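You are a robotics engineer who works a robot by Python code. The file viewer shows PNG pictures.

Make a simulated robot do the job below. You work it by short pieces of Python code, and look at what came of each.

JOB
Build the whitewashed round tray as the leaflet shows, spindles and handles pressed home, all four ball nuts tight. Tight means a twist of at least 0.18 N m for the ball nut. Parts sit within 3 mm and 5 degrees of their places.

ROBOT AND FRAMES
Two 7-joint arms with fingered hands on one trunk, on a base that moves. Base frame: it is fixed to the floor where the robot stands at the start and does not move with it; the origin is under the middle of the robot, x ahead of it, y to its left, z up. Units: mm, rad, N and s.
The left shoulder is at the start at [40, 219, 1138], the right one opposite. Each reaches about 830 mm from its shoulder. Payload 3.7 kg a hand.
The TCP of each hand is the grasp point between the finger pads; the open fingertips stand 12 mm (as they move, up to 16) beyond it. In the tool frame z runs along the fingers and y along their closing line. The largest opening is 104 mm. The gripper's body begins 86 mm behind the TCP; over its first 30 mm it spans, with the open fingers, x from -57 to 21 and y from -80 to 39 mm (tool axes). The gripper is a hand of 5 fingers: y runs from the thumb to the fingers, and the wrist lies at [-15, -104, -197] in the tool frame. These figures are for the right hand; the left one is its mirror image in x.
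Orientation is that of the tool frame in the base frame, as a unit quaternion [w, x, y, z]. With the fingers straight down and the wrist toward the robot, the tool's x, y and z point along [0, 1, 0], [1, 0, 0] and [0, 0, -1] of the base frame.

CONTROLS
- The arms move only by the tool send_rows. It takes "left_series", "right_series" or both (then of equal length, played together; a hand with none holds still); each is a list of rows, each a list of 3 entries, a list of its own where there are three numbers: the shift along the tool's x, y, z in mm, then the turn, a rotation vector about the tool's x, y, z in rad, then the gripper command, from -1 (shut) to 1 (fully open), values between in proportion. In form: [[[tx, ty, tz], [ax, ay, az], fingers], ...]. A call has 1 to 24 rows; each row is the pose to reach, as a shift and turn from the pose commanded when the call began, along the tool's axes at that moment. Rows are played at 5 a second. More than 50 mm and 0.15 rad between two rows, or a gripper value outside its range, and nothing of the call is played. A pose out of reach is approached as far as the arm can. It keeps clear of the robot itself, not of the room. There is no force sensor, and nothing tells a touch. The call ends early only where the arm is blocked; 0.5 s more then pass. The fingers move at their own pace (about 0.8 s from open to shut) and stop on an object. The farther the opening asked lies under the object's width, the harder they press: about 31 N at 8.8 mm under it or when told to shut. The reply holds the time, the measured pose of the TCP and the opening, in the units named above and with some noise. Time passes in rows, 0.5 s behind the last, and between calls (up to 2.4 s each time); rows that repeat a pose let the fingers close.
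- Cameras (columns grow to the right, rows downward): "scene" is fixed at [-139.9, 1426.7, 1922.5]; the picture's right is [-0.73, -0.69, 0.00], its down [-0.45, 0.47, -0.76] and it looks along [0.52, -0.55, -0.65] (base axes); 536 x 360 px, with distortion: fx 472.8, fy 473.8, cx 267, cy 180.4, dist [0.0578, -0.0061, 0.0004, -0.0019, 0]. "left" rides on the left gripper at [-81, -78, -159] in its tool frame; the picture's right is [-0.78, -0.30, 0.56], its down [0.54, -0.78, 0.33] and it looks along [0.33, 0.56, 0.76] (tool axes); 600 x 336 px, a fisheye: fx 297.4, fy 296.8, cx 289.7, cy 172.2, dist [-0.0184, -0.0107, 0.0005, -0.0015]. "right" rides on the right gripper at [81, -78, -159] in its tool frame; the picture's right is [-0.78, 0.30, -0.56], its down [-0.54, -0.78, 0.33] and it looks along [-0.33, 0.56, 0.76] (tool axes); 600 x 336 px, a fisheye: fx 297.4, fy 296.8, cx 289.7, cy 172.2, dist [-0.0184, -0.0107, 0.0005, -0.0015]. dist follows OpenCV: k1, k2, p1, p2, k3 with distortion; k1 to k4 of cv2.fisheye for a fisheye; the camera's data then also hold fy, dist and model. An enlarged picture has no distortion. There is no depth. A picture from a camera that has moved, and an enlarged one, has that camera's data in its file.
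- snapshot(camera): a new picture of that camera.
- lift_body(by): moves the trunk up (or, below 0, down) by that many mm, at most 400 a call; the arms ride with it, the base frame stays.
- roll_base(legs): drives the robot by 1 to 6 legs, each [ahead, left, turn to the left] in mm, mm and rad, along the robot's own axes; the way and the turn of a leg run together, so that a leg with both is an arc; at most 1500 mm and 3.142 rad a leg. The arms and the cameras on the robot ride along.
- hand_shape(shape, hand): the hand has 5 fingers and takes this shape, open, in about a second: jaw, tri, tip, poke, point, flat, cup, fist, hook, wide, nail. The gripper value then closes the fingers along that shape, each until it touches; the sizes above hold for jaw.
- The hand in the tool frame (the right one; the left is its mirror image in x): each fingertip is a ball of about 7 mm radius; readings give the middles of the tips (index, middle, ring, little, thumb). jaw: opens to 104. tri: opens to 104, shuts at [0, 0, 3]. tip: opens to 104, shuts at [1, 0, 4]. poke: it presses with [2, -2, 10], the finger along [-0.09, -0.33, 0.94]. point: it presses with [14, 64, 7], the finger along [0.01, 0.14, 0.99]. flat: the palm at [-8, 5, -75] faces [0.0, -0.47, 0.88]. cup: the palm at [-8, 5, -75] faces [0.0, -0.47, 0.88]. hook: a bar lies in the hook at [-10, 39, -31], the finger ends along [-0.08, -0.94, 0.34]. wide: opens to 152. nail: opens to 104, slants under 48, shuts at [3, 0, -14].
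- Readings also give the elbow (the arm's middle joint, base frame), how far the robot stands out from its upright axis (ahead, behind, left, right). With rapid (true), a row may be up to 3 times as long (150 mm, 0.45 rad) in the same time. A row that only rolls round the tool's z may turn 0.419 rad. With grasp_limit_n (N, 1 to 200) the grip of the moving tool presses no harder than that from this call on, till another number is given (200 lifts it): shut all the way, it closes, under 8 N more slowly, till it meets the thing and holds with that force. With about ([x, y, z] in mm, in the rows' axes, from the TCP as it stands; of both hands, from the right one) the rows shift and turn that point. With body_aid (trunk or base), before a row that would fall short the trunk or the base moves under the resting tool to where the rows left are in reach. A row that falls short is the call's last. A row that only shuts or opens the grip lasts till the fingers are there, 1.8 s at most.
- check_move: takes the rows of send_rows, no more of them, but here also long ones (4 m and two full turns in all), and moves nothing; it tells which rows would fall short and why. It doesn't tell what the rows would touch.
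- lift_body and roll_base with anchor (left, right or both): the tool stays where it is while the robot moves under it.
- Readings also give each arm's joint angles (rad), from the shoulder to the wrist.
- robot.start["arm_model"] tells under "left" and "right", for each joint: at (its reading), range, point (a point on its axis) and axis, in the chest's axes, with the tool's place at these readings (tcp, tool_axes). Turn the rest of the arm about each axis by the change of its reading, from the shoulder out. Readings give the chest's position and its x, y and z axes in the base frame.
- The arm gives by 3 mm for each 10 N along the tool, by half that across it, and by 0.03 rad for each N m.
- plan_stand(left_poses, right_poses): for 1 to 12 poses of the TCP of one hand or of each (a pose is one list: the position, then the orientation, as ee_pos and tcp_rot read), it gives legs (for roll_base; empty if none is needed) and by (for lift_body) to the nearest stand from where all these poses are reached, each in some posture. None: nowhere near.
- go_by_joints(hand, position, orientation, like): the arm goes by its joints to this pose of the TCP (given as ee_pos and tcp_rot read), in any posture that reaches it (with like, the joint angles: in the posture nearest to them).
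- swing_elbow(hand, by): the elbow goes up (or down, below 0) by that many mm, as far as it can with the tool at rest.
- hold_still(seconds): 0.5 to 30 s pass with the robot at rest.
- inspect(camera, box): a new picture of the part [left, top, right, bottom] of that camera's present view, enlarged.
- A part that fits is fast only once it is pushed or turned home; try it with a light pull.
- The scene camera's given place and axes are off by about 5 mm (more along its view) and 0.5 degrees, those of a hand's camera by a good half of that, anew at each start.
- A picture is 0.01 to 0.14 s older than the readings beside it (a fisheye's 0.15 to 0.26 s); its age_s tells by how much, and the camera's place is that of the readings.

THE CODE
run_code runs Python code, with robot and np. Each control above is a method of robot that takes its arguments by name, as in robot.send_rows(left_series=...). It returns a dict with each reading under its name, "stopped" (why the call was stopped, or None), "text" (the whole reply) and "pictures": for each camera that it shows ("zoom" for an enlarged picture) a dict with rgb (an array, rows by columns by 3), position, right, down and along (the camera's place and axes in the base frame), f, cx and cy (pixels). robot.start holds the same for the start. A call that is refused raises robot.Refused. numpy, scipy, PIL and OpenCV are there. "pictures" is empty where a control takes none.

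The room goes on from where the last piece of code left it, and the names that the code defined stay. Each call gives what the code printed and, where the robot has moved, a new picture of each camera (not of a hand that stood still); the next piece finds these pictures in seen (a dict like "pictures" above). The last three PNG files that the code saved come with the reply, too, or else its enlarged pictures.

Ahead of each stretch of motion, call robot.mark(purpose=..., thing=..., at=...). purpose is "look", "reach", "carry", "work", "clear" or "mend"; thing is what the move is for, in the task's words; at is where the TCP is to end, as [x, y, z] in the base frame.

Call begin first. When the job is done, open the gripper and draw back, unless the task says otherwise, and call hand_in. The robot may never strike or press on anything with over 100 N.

Request:
begin()

```text
The code runs in /workdir/runs/start0.
clock: 0.0
left_ee_pos: [386.2, 447.1, 1095.7]
left_tcp_rot: [0.001, 0.707, 0.707, -0.001]
left_opening: 103.5
left_shape: jaw
left_fingertips: [[-5.5, 57.4, 2.4], [11.8, 59.0, 3.6], [27.5, 59.5, -0.1], [42.9, 57.2, -19.4], [-0.2, -58.6, 2.2]]
left_joint angles: [0.094, 1.463, 0.562, 1.957, 1.489, -1.613, 0.326]
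left_elbow: [58.2, 536.5, 1118.0]
right_ee_pos: [425.1, 17.2, 1111.6]
right_tcp_rot: [0.0, 0.707, 0.707, -0.001]
right_opening: 103.6
right_shape: jaw
right_fingertips: [[6.5, 58.7, 3.0], [-10.2, 58.9, 3.6], [-28.1, 59.6, 0.4], [-43.2, 57.1, -18.9], [0.0, -59.0, 2.4]]
right_joint angles: [1.696, 0.201, -1.112, 1.871, 1.14, -2.011, 1.452]
right_elbow: [351.3, -264.0, 1186.5]
trunk travel left (down, up): [-375.0, 96.0]
robot x, y, heading: [0.0, 1.3, 0.002]
stands out: [502.0, 360.0, 601.0, 327.0]
chest position: [1.9, 2.8, 1136.0]
chest axes: [[1.0, 0.0, -0.0013], [0.0, 1.0, -0.0021], [0.0013, 0.0021, 1.0]]
at 0 s; pictures: scene, right, left
```

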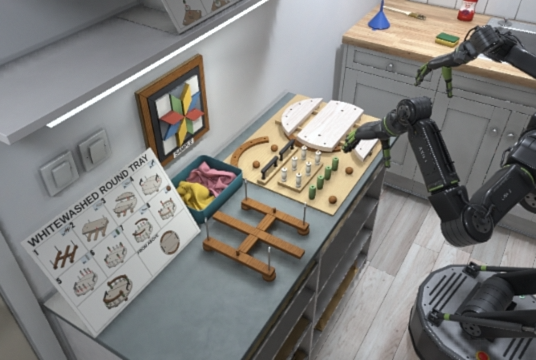

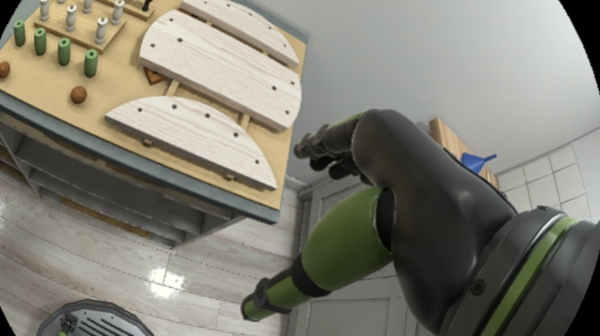

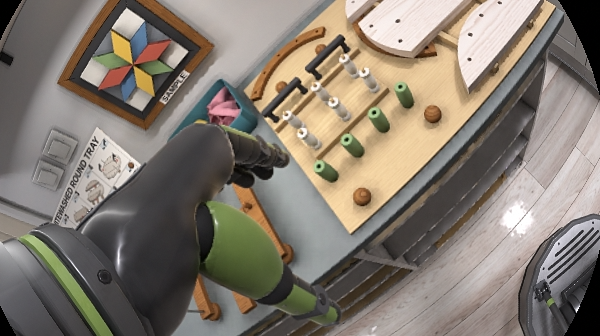

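```python
from PIL import Image
import cv2, os
print(robot.start.keys())
print(robot.start['arm_model'])
def save(im,name,scale=1):
    I=Image.fromarray(np.asarray(im).astype(np.uint8))
    if scale!=1: I=I.resize((int(I.width*scale),int(I.height*scale)),Image.LANCZOS)
    I.save(name)
r=robot.inspect(camera='scene',box=[15,140,205,340])
print(r['text']); z=r['pictures']['zoom']; print({k:(v if k!='rgb' else v.shape) for k,v in z.items()})
save(z['rgb'],'a.png')
r=robot.inspect(camera='scene',box=[195,180,325,290]); save(r['pictures']['zoom']['rgb'],'b.png')
r=robot.inspect(camera='scene',box=[220,85,390,225]); save(r['pictures']['zoom']['rgb'],'c.png')
```

```text
dict_keys(['stopped', 'text', 'clock', 'left_ee_pos', 'left_tcp_rot', 'left_opening', 'left_shape', 'left_fingertips', 'left_joint angles', 'left_elbow', 'right_ee_pos', 'right_tcp_rot', 'right_opening', 'right_shape', 'right_fingertips', 'right_joint angles', 'right_elbow', 'trunk travel left (down, up)', 'robot x, y, heading', 'stands out', 'chest position', 'chest axes', 'pictures', 'arm_model'])
{'left': {'at': [0.09495, 1.46328, 0.56252, 1.95669, 1.48894, -1.61338, 0.3262], 'range': [[-1.15192, 2.96706], [-0.40143, 2.56563], [-2.56563, 2.56563], [0.03491, 2.51327], [-2.86234, 2.86234], [-2.00713, 2.00713], [-3.00197, 3.00197]], 'point': [[38.5, 148.2, 1.0], [38.5, 216.7, 1.1], [39.5, 311.4, -8.9], [57.6, 533.3, -19.9], [132.1, 521.9, 39.3], [277.2, 457.7, 159.5], [310.4, 457.8, 115.7]], 'axis': [[0.0, -1.0, -0.0021], [0.9954, -0.0002, 0.0961], [-0.0103, -0.9945, 0.1046], [0.6117, -0.0891, -0.7861], [-0.729, 0.3225, -0.6038], [-0.2563, -0.9465, -0.1962], [-0.6031, -0.002, 0.7976]], 'slides': [False, False, False, False, False, False, False], 'tcp': [382.0, 443.2, -37.6], 'tool_axes': [[0.0008, 1.0, 0.0031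], [1.0, -0.0008, 0.0016], [0.0016, 0.0031, -1.0]]}, 'right': {'at': [1.69646, 0.20141, -1.11143, 1.87187, 1.14022, -2.01044, 1.45281], 'range': [[-1.15192, 2.96706], [-0.40143, 2.56563], [-2.56563, 2.56563], [0.03491, 2.51327], [-2.86234, 2.86234], [-2.00713, 2.00713], [-3.00197, 3.00197]], 'point': [[38.5, -153.0, 0.3], [38.5, -221.6, 0.2], [131.0, -240.6, 11.9], [349.3, -267.5, 48.7], [352.4, -182.1, 91.9], [318.2, -3.5, 172.9], [351.4, -3.3, 129.0]], 'axis': [[0.0, -1.0, -0.0021], [0.1266, 0.0021, -0.992], [0.9719, -0.2002, 0.1236], [-0.2014, -0.4363, 0.877], [-0.172, 0.8972, 0.4069], [0.7922, -0.1196, 0.5985], [0.6031, 0.0029, -0.7977]], 'slides': [False, False, False, False, False, False, False], 'tcp': [422.9, 12.2, -24.1], 'tool_axes': [[-0.0003, 1.0, 0.0034], [1.0, 0.0003, 0.0016], [0.0016, 0.0034, -1.0]]}}
1.80 times; it has an f, cx and cy of its own
{'position': array([-139.9, 1426.7, 1922.5]), 'right': array([-0.7267, -0.6869,  0.    ]), 'down': array([-0.445 ,  0.4708, -0.7617]), 'along': array([ 0.5233, -0.5536, -0.6479]), 'f': 852.3, 'cx': 483.8, 'cy': 72.5, 'age_s': 0.122, 'rgb': (357, 536, 3)}
at 0 s; pictures: a.png, b.png, c.png
```

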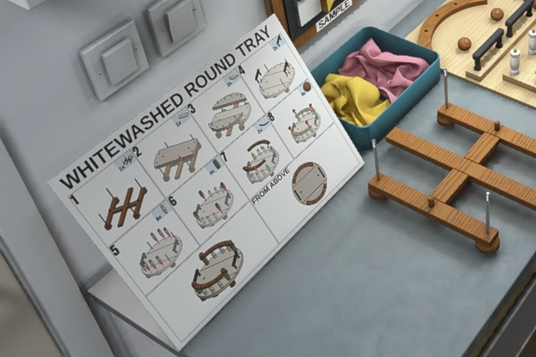

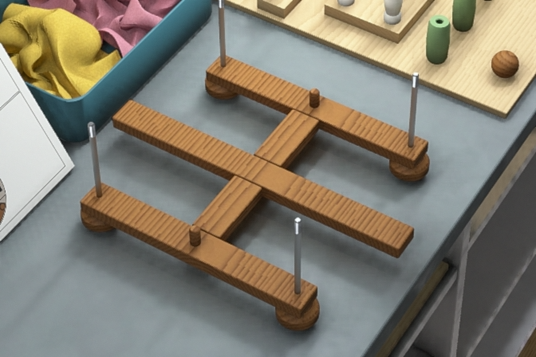

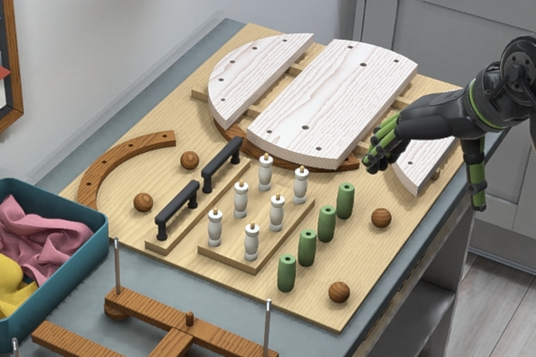

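```python
def zoom(cam,box,name=None,scale=1):
    r=robot.inspect(camera=cam,box=[int(b) for b in box]); z=r['pictures']['zoom']
    if name: save(z['rgb'],name,scale)
    return z
z=zoom('scene',[35,215,125,275],'a.png',2); print(z['f'])
z=zoom('scene',[95,165,185,225],'b.png',2)
z=zoom('scene',[60,250,150,325],'c.png',2)
```

```text
2834.6
at 0 s; pictures: a.png, b.png, c.png
```

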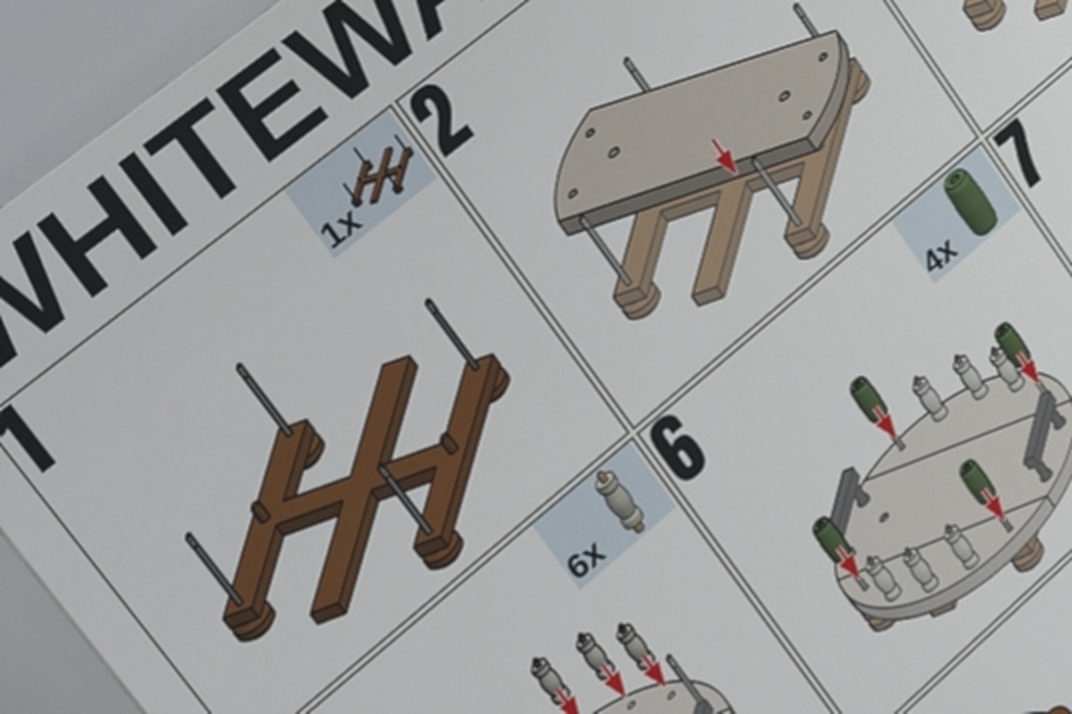

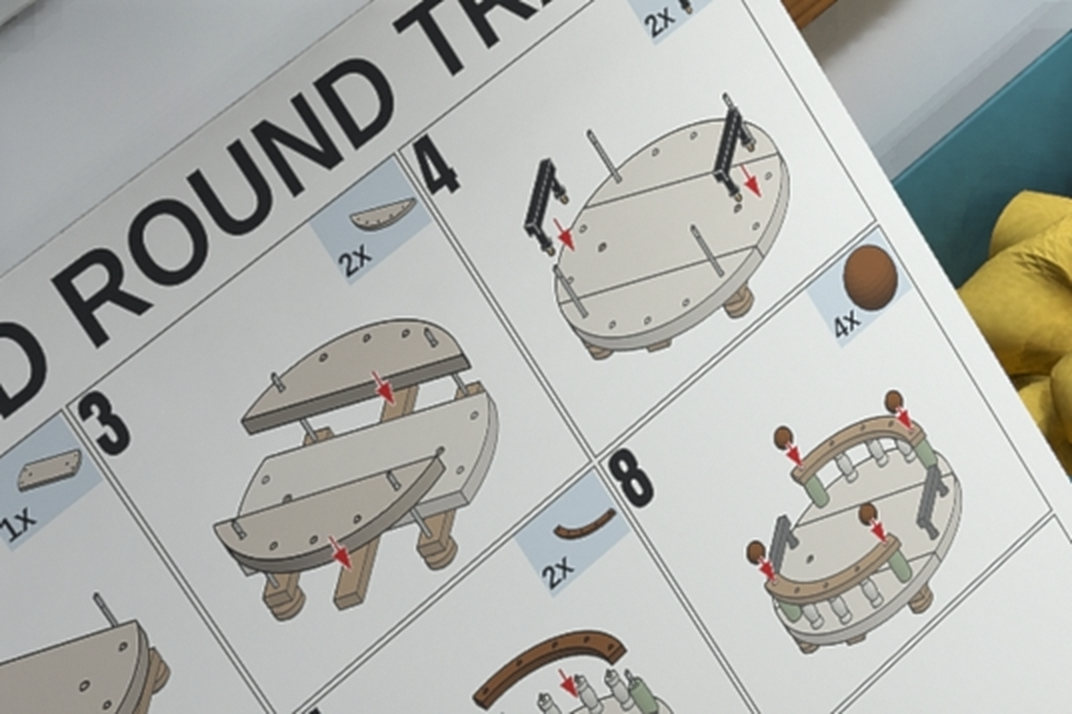

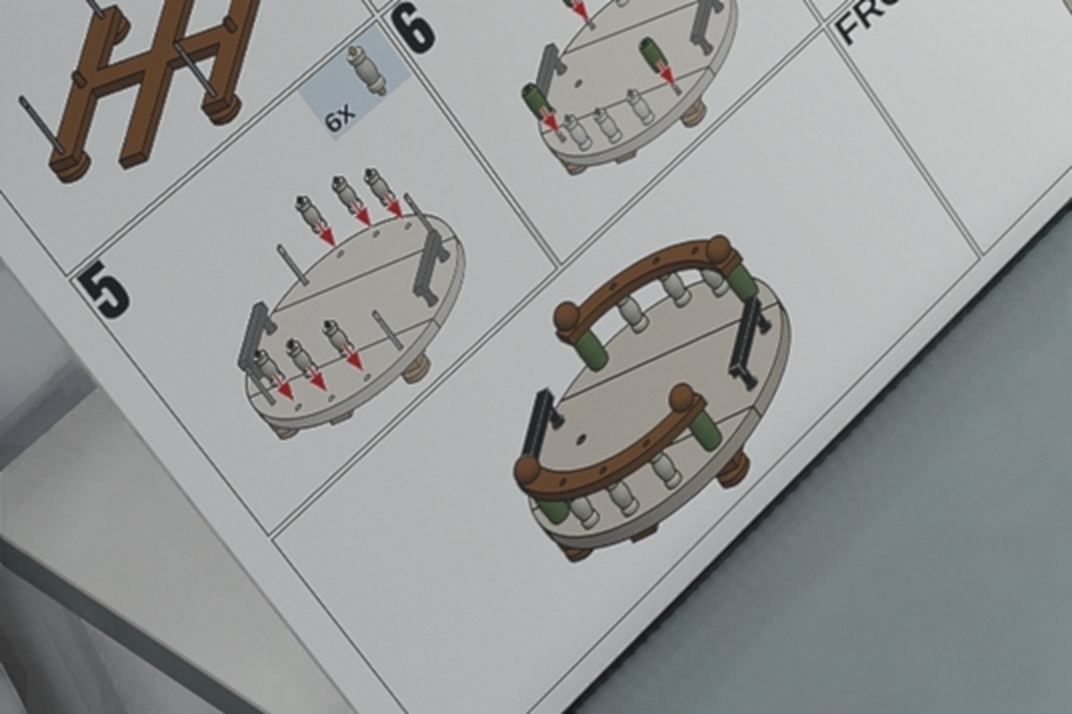

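```python
z=zoom('scene',[120,205,210,265],'a.png',2)
z=zoom('scene',[275,90,365,150],'b.png',2)
z=zoom('scene',[225,130,315,190],'c.png',2)
```

```text
at 0 s; pictures: a.png, b.png, c.png
```

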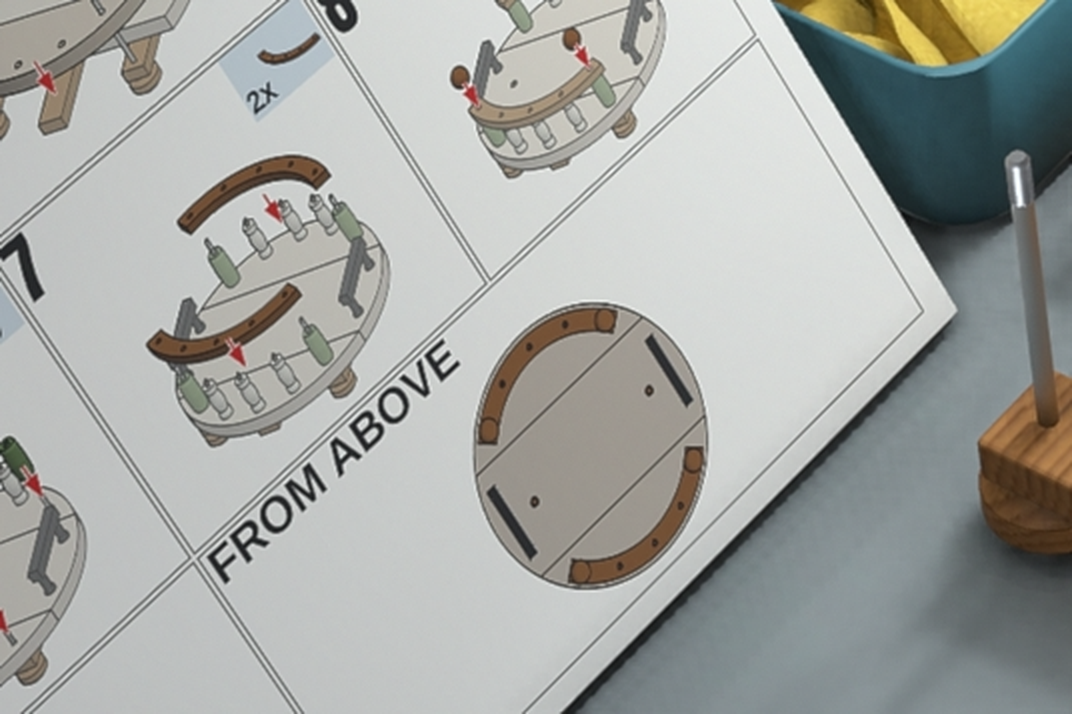

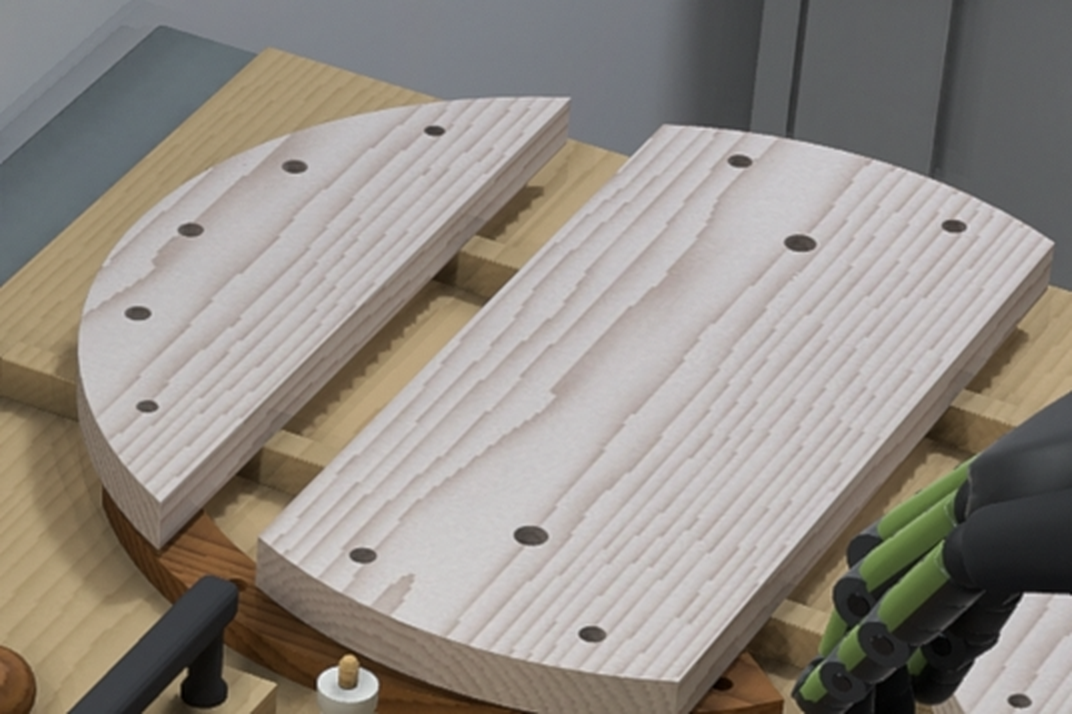

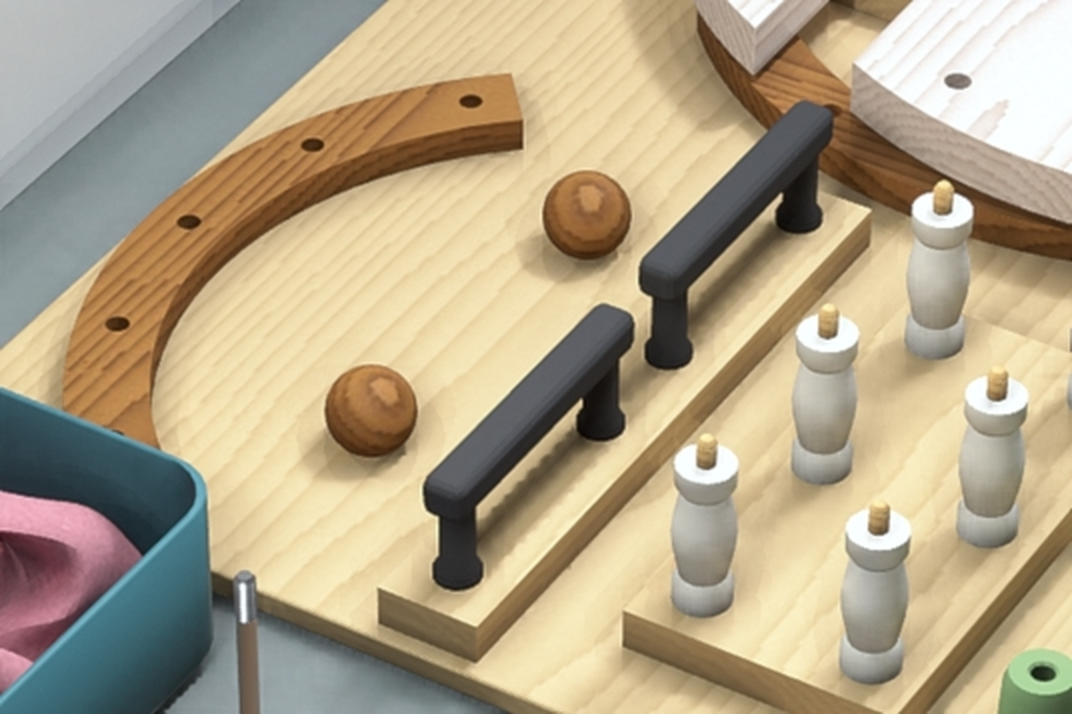

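```python
z=zoom('right',[90,0,330,200],'a.png',2)
z=zoom('left',[240,20,450,220],'b.png',2)
z=zoom('left',[330,0,560,120],'c.png',2)
```

```text
at 0 s; pictures: a.png, b.png, c.png
```

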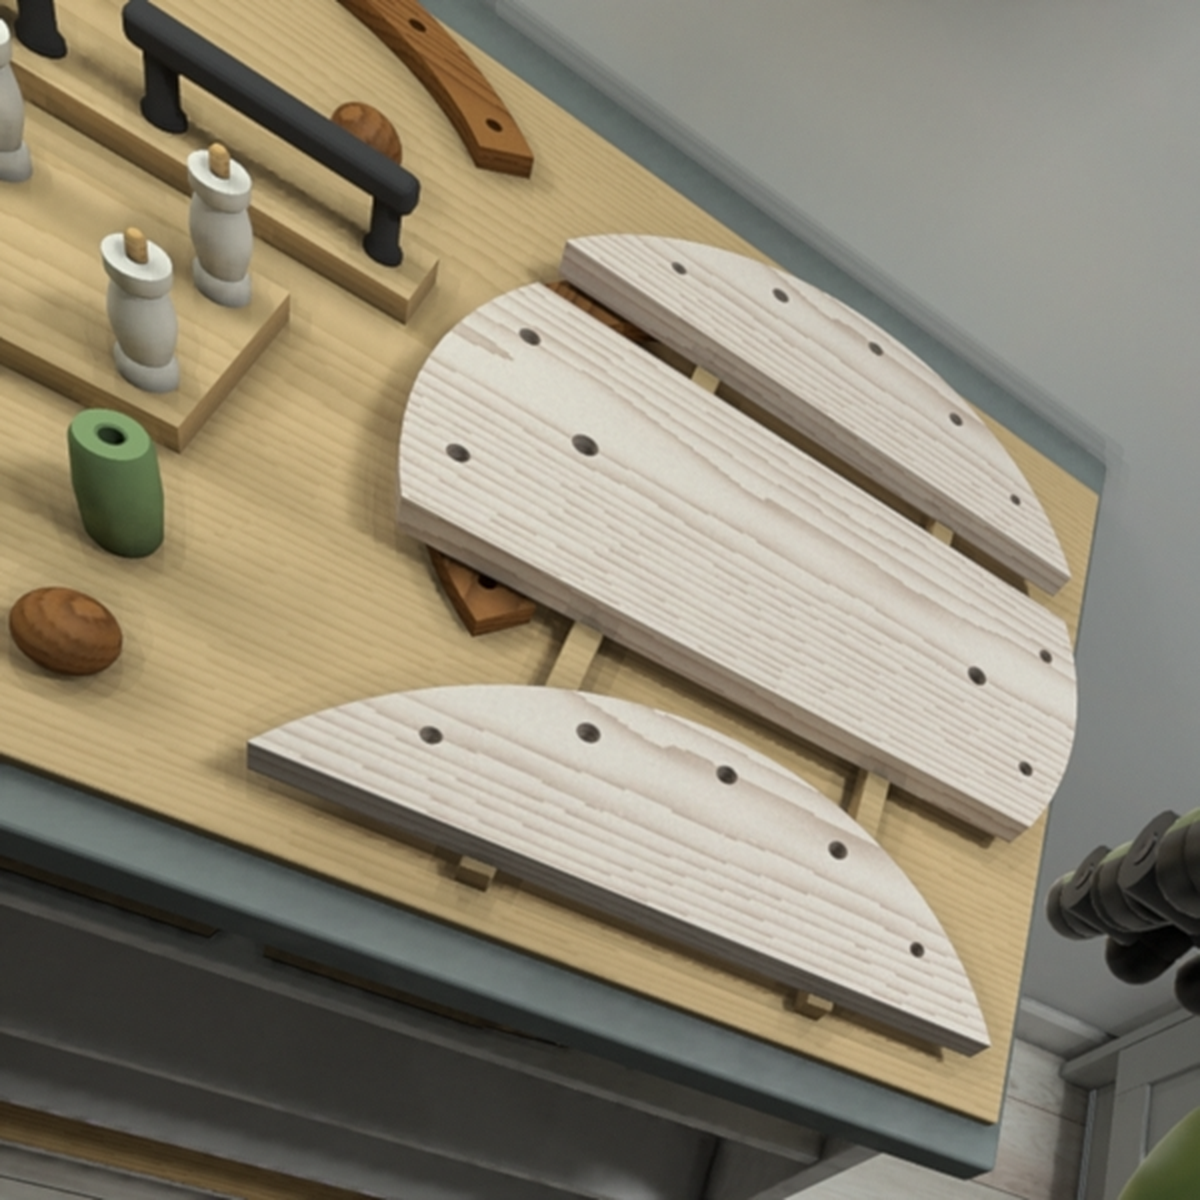

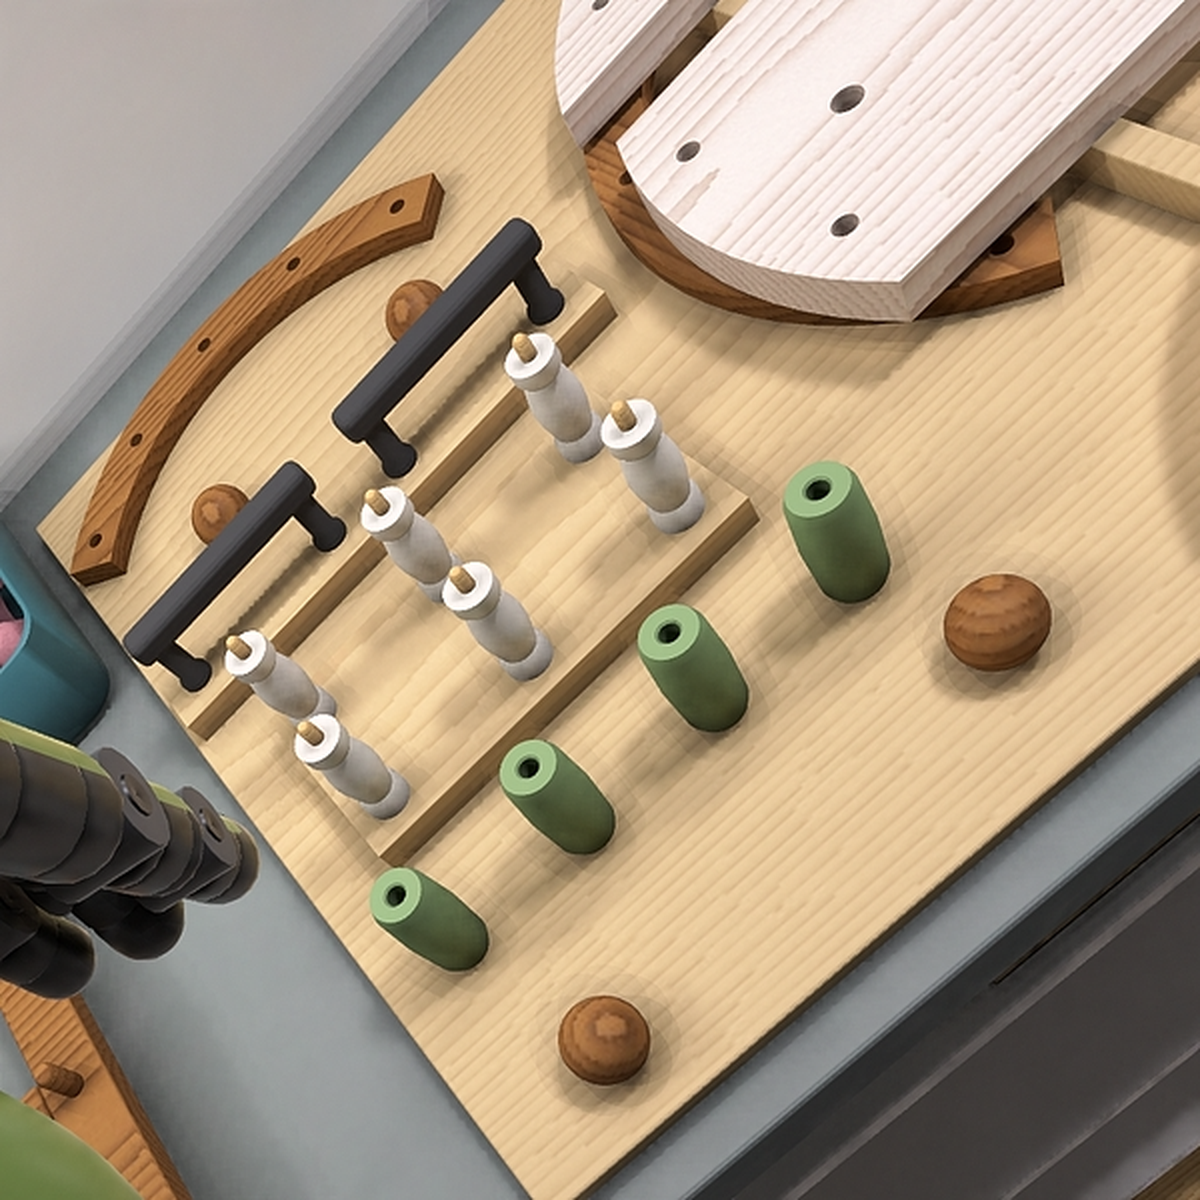

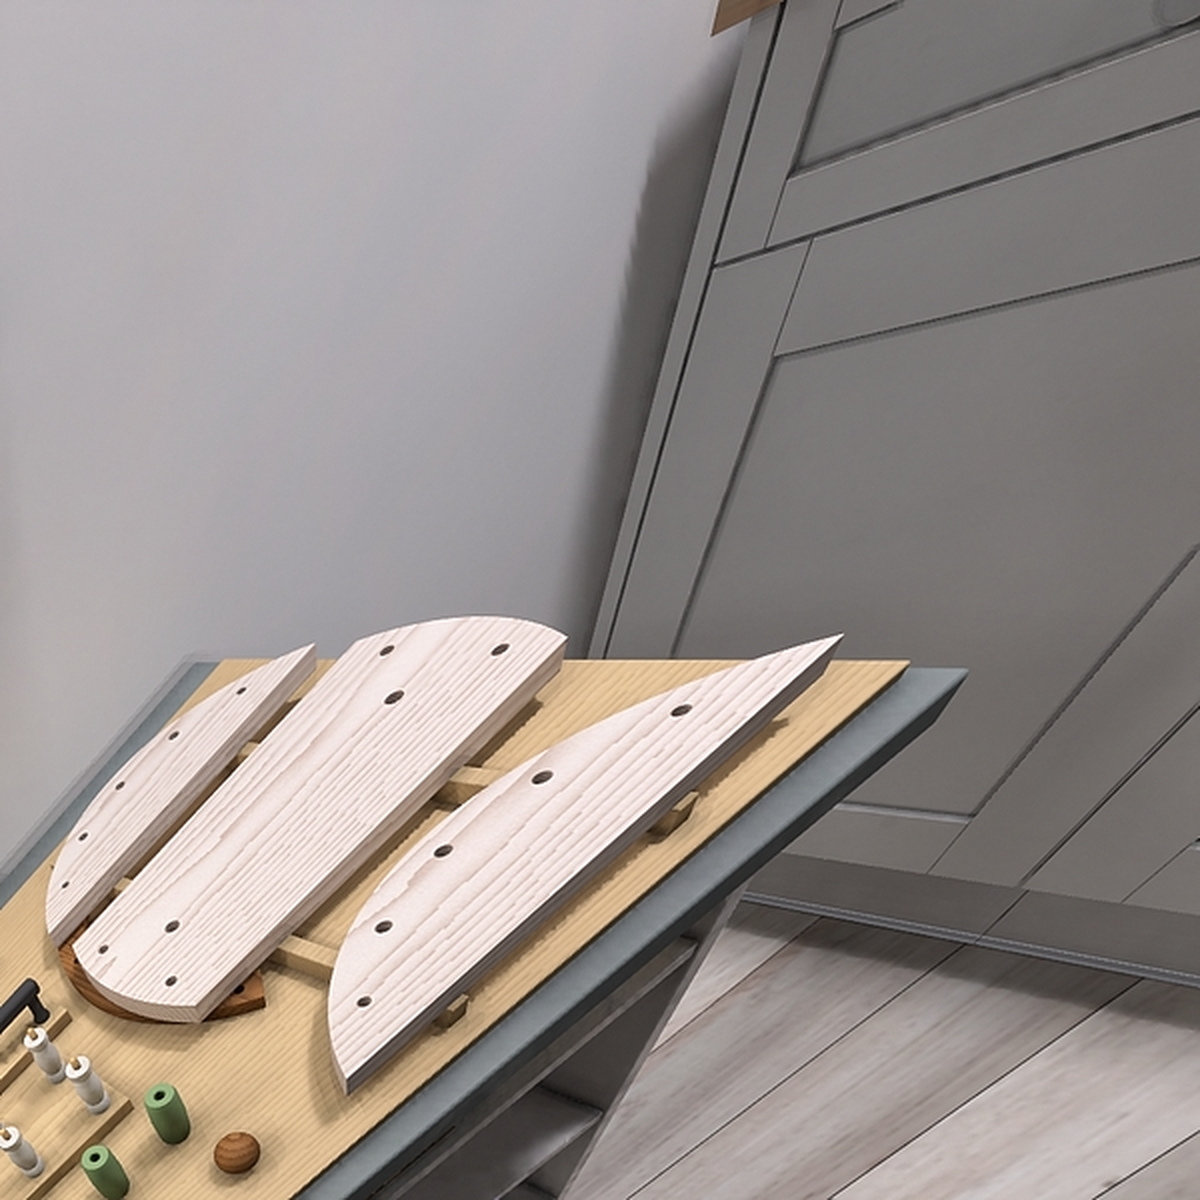

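```python
from scipy.spatial.transform import Rotation as Rot
from scipy.optimize import least_squares
from scipy import ndimage as ndi
np.set_printoptions(precision=2,suppress=True,linewidth=160)
def camR(p):
    M=np.array([p['right'],p['down'],p['along']],float).T
    U,_,V=np.linalg.svd(M); return U@V
def ray(p,uv):
    d=camR(p)@np.array([(uv[0]-p['cx'])/p['f'],(uv[1]-p['cy'])/p['f'],1.]); return np.array(p['position'],float),d/np.linalg.norm(d)
def proj(p,X):
    q=(np.asarray(X,float)-p['position'])@camR(p)
    return np.stack([p['cx']+p['f']*q[...,0]/q[...,2],p['cy']+p['f']*q[...,1]/q[...,2]],-1)
def onz(p,uv,z):
    o,d=ray(p,uv); return o+d*(z-o[2])/d[2]
def tri(rs):
    A=np.zeros((3,3));b=np.zeros(3)
    for o,d in rs:
        P=np.eye(3)-np.outer(d,d);A+=P;b+=P@o
    X=np.linalg.solve(A,b); return X,[round(float(np.linalg.norm(np.cross(X-o,d))),1) for o,d in rs]
print({k:(v if k!='rgb' else v.shape) for k,v in robot.start['pictures']['left'].items()})
S1=zoom('scene',[275,90,365,150]); R1=zoom('right',[90,0,330,200]); L1=zoom('left',[240,20,450,220]); L2=zoom('left',[330,0,560,120])
for z in (S1,R1,L1,L2): print({k:(v if k!='rgb' else v.shape) for k,v in z.items()})
h=lambda u,v:((u+.5)/2-.5,(v+.5)/2-.5)
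for n,a,b,c in [('dowelL',(530,536),(585,445),(172,927)),('dowelR',(800,243),(977,675),(394,697)),('hL far',(362,555),(530,336),(103,949)),('hL near',(592,634),(458,453),(171,981)),('hR far',(740,161),(1046,656),(387,651)),('hR near',(953,226),(1026,769),(500,650))]:
    print(n,*tri([ray(S1,h(*a)),ray(R1,h(*b)),ray(L2,h(*c))]), *tri([ray(R1,h(*b)),ray(L2,h(*c))]))
```

```text
{'position': array([ 305.5,  366.6, 1254.8]), 'right': array([-0.3 , -0.78, -0.56]), 'down': array([-0.78,  0.53, -0.33]), 'along': array([ 0.56,  0.33, -0.76]), 'f': 297.4, 'cx': 289.7, 'cy': 172.2, 'fy': 296.8, 'dist': array([-0.02, -0.01,  0.  , -0.  ]), 'model': 'fisheye', 'age_s': 0.179, 'rgb': (336, 600, 3)}
{'position': array([-139.9, 1426.7, 1922.5]), 'right': array([-0.73, -0.69,  0.  ]), 'down': array([-0.45,  0.47, -0.76]), 'along': array([ 0.52, -0.55, -0.65]), 'f': 2819.4, 'cx': -47.7, 'cy': 537.3, 'age_s': 0.122, 'rgb': (357, 536, 3)}
{'position': array([ 348.2,  100.2, 1271. ]), 'right': array([ 0.3 , -0.78,  0.56]), 'down': array([-0.78, -0.54, -0.33]), 'along': array([ 0.56, -0.34, -0.76]), 'f': 533.1, 'cx': 516.7, 'cy': 493.0, 'age_s': 0.175, 'rgb': (600, 600, 3)}
{'position': array([ 305.5,  366.6, 1254.8]), 'right': array([-0.3 , -0.78, -0.56]), 'down': array([-0.78,  0.53, -0.33]), 'along': array([ 0.56,  0.33, -0.76]), 'f': 691.4, 'cx': 128.9, 'cy': 460.8, 'age_s': 0.179, 'rgb': (600, 600, 3)}
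{'position': array([ 305.5,  366.6, 1254.8]), 'right': array([-0.3 , -0.78, -0.56]), 'down': array([-0.78,  0.53, -0.33]), 'along': array([ 0.56,  0.33, -0.76]), 'f': 299.0, 'cx': -41.5, 'cy': 641.1, 'age_s': 0.179, 'rgb': (600, 600, 3)}
dowelL [724.95 220.09 889.52] [5.4, 2.7, 7.9] [723.87 220.51 886.88] [5.3, 5.3]
dowelR [765.3   24.54 890.99] [5.8, 1.9, 7.4] [766.68  24.1  886.14] [4.4, 4.4]
hL far [757.2  264.34 889.14] [5.5, 2.9, 8.1] [755.12 264.73 887.36] [5.5, 5.5]
hL near [677.92 248.1  890.14] [4.9, 2.7, 7.5] [676.54 248.39 888.05] [5.0, 5.0]
hR far [812.67  -4.38 889.93] [6.5, 2.0, 8.0] [814.48  -4.88 884.65] [4.7, 4.7]
hR near [733.9  -19.97 890.81] [6.0, 1.5, 7.2] [736.48 -21.4  884.6 ] [4.1, 4.1]
at 0 s; pictures: 015_zoom.png, 016_zoom.png, 017_zoom.png
```

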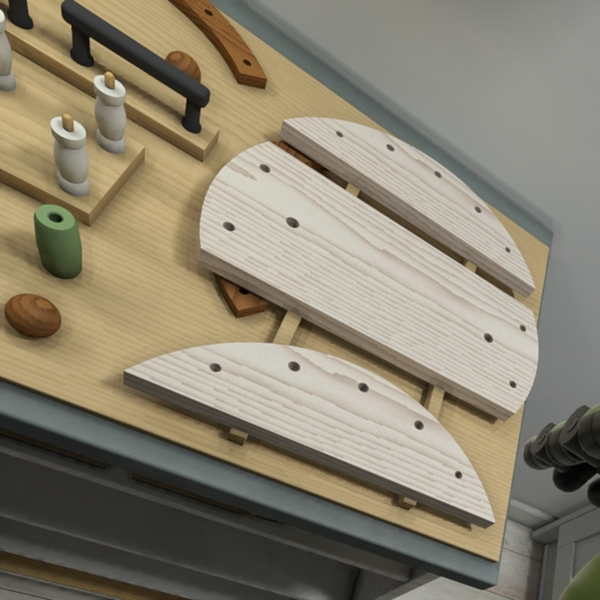

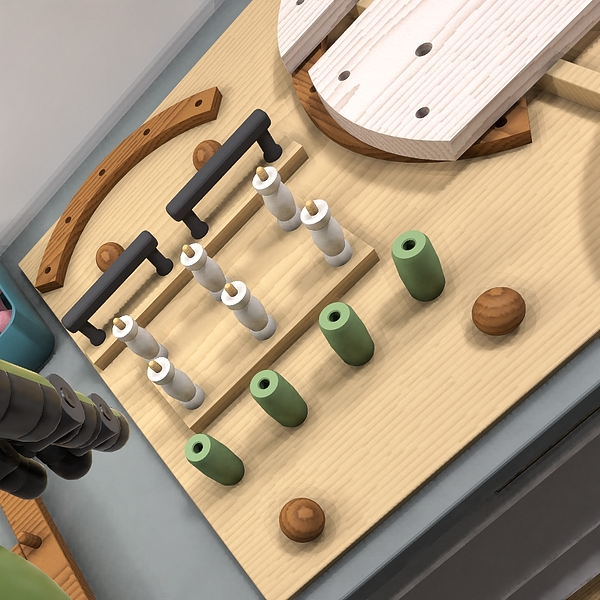

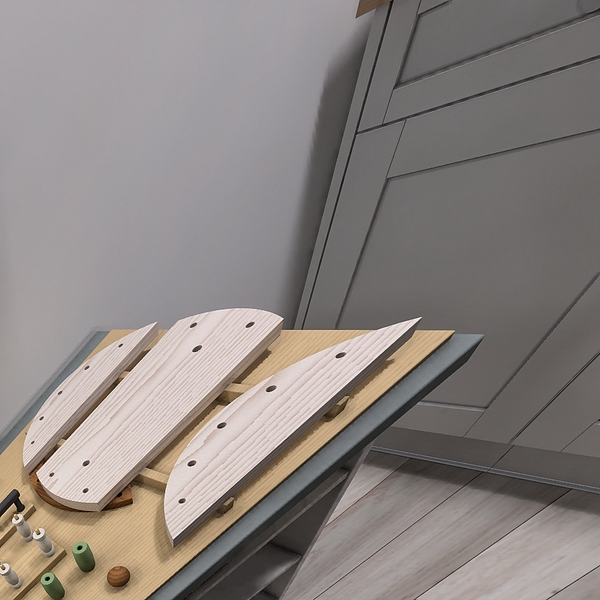

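```python
for i in range(3):
    r=robot.snapshot(camera='right'); p=r['pictures']['right']
    print(r.keys() if i==0 else '', r['text'][:300]); print(repr(p['position']),[float(x) for x in p['right']],[float(x) for x in p['along']])
print(robot.start['right_ee_pos'],robot.start['right_tcp_rot'])
print([m for m in dir(robot) if not m.startswith('_')])
z=zoom('scene',[195,185,285,245],'a.png',2);z=zoom('scene',[225,225,315,285],'b.png',2)
z=zoom('scene',[270,140,360,215],'c.png',2)
```

```text
dict_keys(['stopped', 'text', 'taken', 'pictures']) taken
array([ 348.2,  100.2, 1271. ]) [0.2962, -0.7756, 0.5575] [0.5553, -0.3352, -0.7611]
 taken
array([ 348.2,  100.2, 1271. ]) [0.2962, -0.7756, 0.5575] [0.5553, -0.3352, -0.7611]
 taken
array([ 348.2,  100.2, 1271. ]) [0.2962, -0.7756, 0.5575] [0.5553, -0.3352, -0.7611]
[425.1, 17.2, 1111.6] [0.0, 0.707, 0.707, -0.001]
['Refused', 'start']
at 0 s; pictures: a.png, b.png, c.png
```

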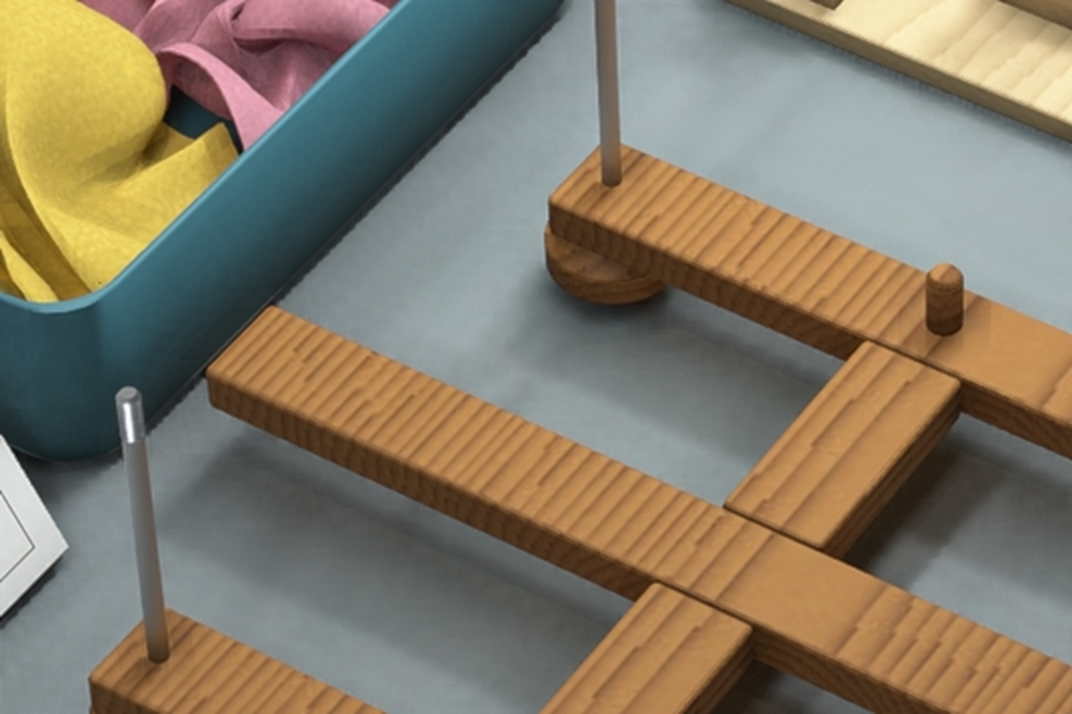

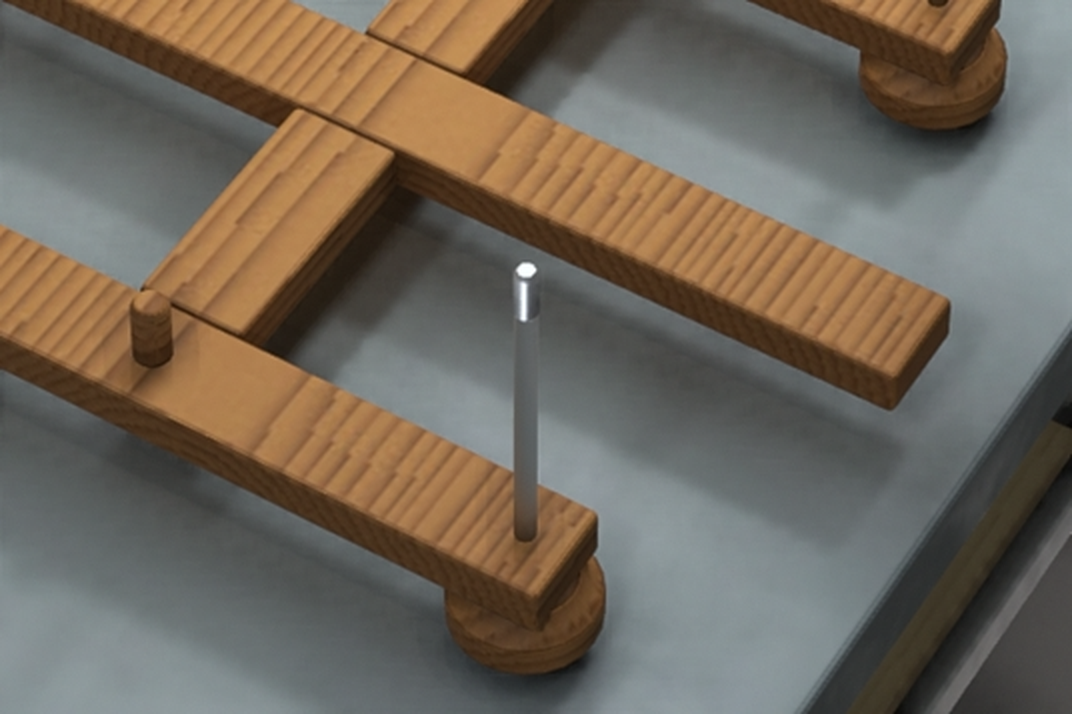

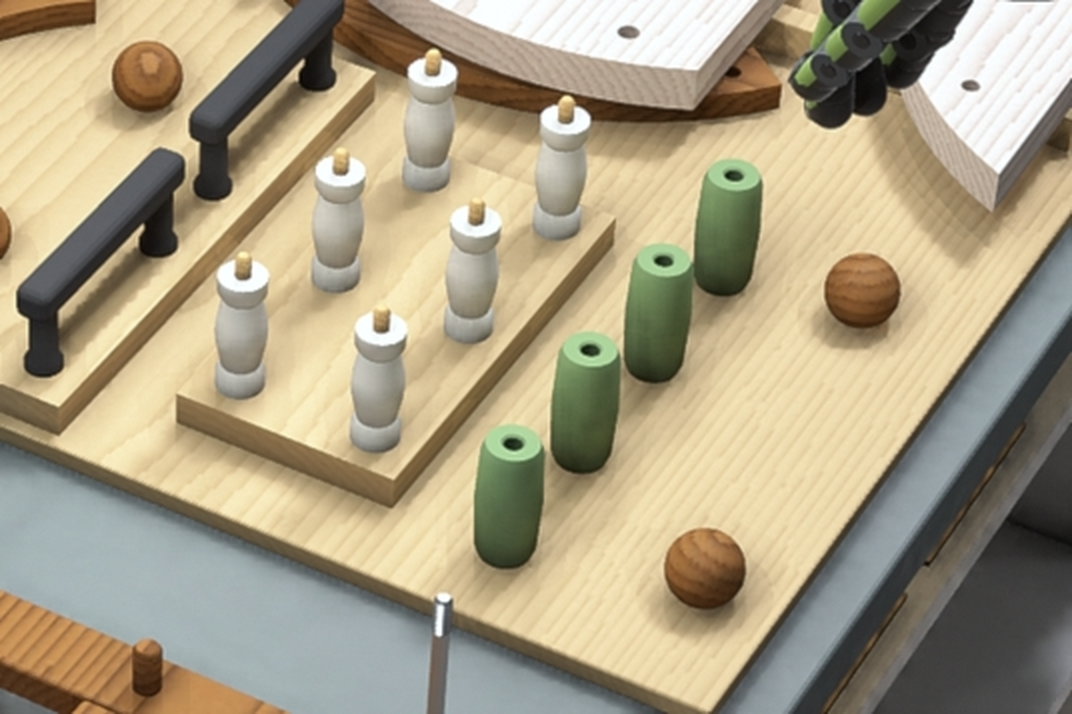

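```python
from PIL import ImageDraw
RAW={'scene':dict(f=472.8,fy=473.8,cx=267,cy=180.4,dist=[0.0578,-0.0061,0.0004,-0.0019,0],W=536,H=360),
     'left':dict(f=297.4,fy=296.8,cx=289.7,cy=172.2,dist=[-0.0184,-0.0107,0.0005,-0.0015],W=600,H=336)}
RAW['right']=RAW['left']
CAL={c:np.zeros(6) for c in RAW}   # offsets in camera frame: t(mm), rotvec
def cpose(cam,p,cal=None):
    c=CAL[cam] if cal is None else cal
    R=camR(p); return np.array(p['position'],float)+R@c[:3], R@Rot.from_rotvec(c[3:]).as_matrix()
def fix(cam,p):
    o,R=cpose(cam,p); q=dict(p); q['nom']=(np.array(p['position'],float),camR(p)); q['cam']=cam
    q['position']=o;q['right'],q['down'],q['along']=R[:,0],R[:,1],R[:,2]; return q
def rawpix(cam,q):
    k=RAW[cam]; q=np.asarray(q,float)
    if cam=='scene':
        x,y=q[...,0]/q[...,2],q[...,1]/q[...,2]; r2=x*x+y*y; k1,k2,p1,p2,k3=k['dist']; s=1+k1*r2+k2*r2*r2
        xd=x*s+2*p1*x*y+p2*(r2+2*x*x); yd=y*s+p1*(r2+2*y*y)+2*p2*x*y
    else:
        r=np.hypot(q[...,0],q[...,1])+1e-9; th=np.arctan2(r,q[...,2]); d=k['dist']
        td=th*(1+d[0]*th**2+d[1]*th**4+d[2]*th**6+d[3]*th**8); xd=q[...,0]/r*td; yd=q[...,1]/r*td
    return np.stack([k['cx']+k['f']*xd,k['cy']+k['fy']*yd],-1)
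def cur(cam): return fix(cam,robot.snapshot(camera=cam)['pictures'][cam])
def look(cam,X,half=None,p=None):
    """enlarged picture about the 3D point X; half = half size in mm (None: 6x)"""
    p=p or cur(cam); q=(np.asarray(X,float)-p['position'])@camR(p); uv=rawpix(cam,q); k=RAW[cam]
    if not(q[2]>0 and 2<uv[0]<k['W']-2 and 2<uv[1]<k['H']-2): return None
    hh=(45 if cam=='scene' else 50) if half is None else half*k['f']/np.linalg.norm(q)
    hv=hh*2/3 if cam=='scene' else hh
    b=[max(0,uv[0]-hh),max(0,uv[1]-hv),min(k['W'],uv[0]+hh),min(k['H'],uv[1]+hv)]
    return fix(cam,robot.inspect(camera=cam,box=[int(round(x)) for x in b])['pictures']['zoom'])
def gray(z): return z['rgb'].astype(float).mean(2)
def hole(z,X,rad=3.5,search=9,frac=0.72):
    """centre of a dark hole near the projection of X"""
    uv=proj(z,X); s=z['f']/((np.asarray(X)-z['position'])@z['along']); g=gray(z)
    R=int((search+rad*2.5)*s*1.2); u0,v0=int(uv[0]),int(uv[1])
    x0,y0=max(0,u0-R),max(0,v0-R); w=g[y0:v0+R+1,x0:u0+R+1]
    if w.size==0: return None
    bg=ndi.grey_closing(ndi.gaussian_filter(w,1),size=(int(rad*s*3.2)|1,)*2)
    rel=ndi.gaussian_filter(w,0.7)/np.maximum(bg,1)
    lab,n=ndi.label(ndi.binary_fill_holes(rel<frac)); best=None
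    for i in range(1,n+1):
        m=lab==i; a=m.sum()/(np.pi*(rad*s)**2)
        if a<0.2 or a>2.6: continue
        yy,xx=np.nonzero(m); c=np.array([xx.mean()+x0,yy.mean()+y0]); d=np.linalg.norm(c-uv)/s
        if d<search and (best is None or d<best[0]): best=(d,c,m)
    if best is None: return None
    cs,_=cv2.findContours(best[2].astype(np.uint8),cv2.RETR_EXTERNAL,cv2.CHAIN_APPROX_NONE)
    return best[1]
def tile(z,uv,label='',R=40,S=160,extra=None):
    M=np.array([[S/2/R,0,S/2-uv[0]*S/2/R],[0,S/2/R,S/2-uv[1]*S/2/R]])
    t=cv2.warpAffine(np.ascontiguousarray(z['rgb']),M,(S,S),flags=cv2.INTER_CUBIC)
    cv2.drawMarker(t,(S//2,S//2),(255,0,0),cv2.MARKER_CROSS,9,1)
    cv2.putText(t,label,(2,12),cv2.FONT_HERSHEY_SIMPLEX,0.42,(0,0,255),1,cv2.LINE_AA); return t
def sheet(ts,name='s.png',n=8):
    if not ts: return
    n=min(n,len(ts)); ts=list(ts)+[np.zeros_like(ts[0])]*((-len(ts))%n)
    save(np.vstack([np.hstack(ts[i:i+n]) for i in range(0,len(ts),n)]),name)
OBS=[]   # (cam, poseid, name, x/z, y/z, sigma_px/f)
POSES={}
def addobs(z,name,uv,sig=0.7):
    o,R=z['nom']; pid=(z['cam'],tuple(np.round(o,1))); POSES[pid]=(o,R)
    OBS[:]=[b for b in OBS if not(b[1]==pid and b[2]==name)]
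    OBS.append((z['cam'],pid,name,(uv[0]-z['cx'])/z['f'],(uv[1]-z['cy'])/z['f'],sig/z['f']))
S1,R1,L1,L2=fix('scene',S1),fix('right',R1),fix('left',L1),fix('left',L2)
P={}
for n,uv in dict(MdL=(585,445),MdR=(977,675),MhLf=(530,336),MhLn=(458,453),MhRf=(1046,656),MhRn=(1026,769),F1=(679,267),F2=(781,295),F3=(875,348),F4=(956,419),F5=(1015,499),N1=(431,735),N2=(588,732),N3=(727,774),N4=(838,849),N5=(917,949)).items():
    P[n]=onz(R1,h(*uv),889)
for n,uv in dict(A1=(95,540),A2=(136,440),A3=(204,345),A4=(293,263),A5=(397,206)).items(): P[n]=onz(L1,h(*uv),862)
for n,uv in dict(G1=(396,895),G2=(528,768),G3=(669,633),G4=(818,489)).items(): P[n]=onz(L1,h(*uv),900)
for n in P: print(n,P[n])
ts=[]
for cam in ('scene','left','right'):
    p=cur(cam)
    for n in P:
        z=look(cam,P[n],p=p)
        if z is None: continue
        uv=hole(z,P[n],search=16,frac=0.6 if n[0] in 'AG' else 0.72)
        if uv is None: print('miss',cam,n); continue
        addobs(z,n,uv); ts.append(tile(z,uv,cam[0]+n,R=25,S=100))
sheet(ts,n=12)
```

```text
MdL [729.15 221.65 889.  ]
MdR [770.08  24.56 889.  ]
MhLf [761.33 266.39 889.  ]
MhLn [682.36 249.97 889.  ]
MhRf [816.59  -4.13 889.  ]
MhRn [737.85 -20.4  889.  ]
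F1 [866.53 250.26 889.  ]
F2 [905.1  210.45 889.  ]
F3 [925.87 159.85 889.  ]
F4 [926.74 104.04 889.  ]
F5 [906.48  52.86 889.  ]
N1 [566.76 188.06 889.  ]
N2 [605.71 149.   889.  ]
N3 [627.23  97.85 889.  ]
N4 [627.94  42.66 889.  ]
N5 [607.46  -8.79 889.  ]
A1 [829.59 546.85 862.  ]
A2 [867.56 508.53 862.  ]
A3 [888.83 458.49 862.  ]
A4 [890.93 404.06 862.  ]
A5 [871.43 353.39 862.  ]
G1 [542.71 473.89 900.  ]
G2 [554.7 418.5 900. ]
G3 [566.61 362.64 900.  ]
G4 [578.89 306.69 900.  ]
miss scene N2
miss scene N3
miss scene A2
miss scene A3
miss scene A4
miss scene A5
at 0 s; pictures: s.png
```

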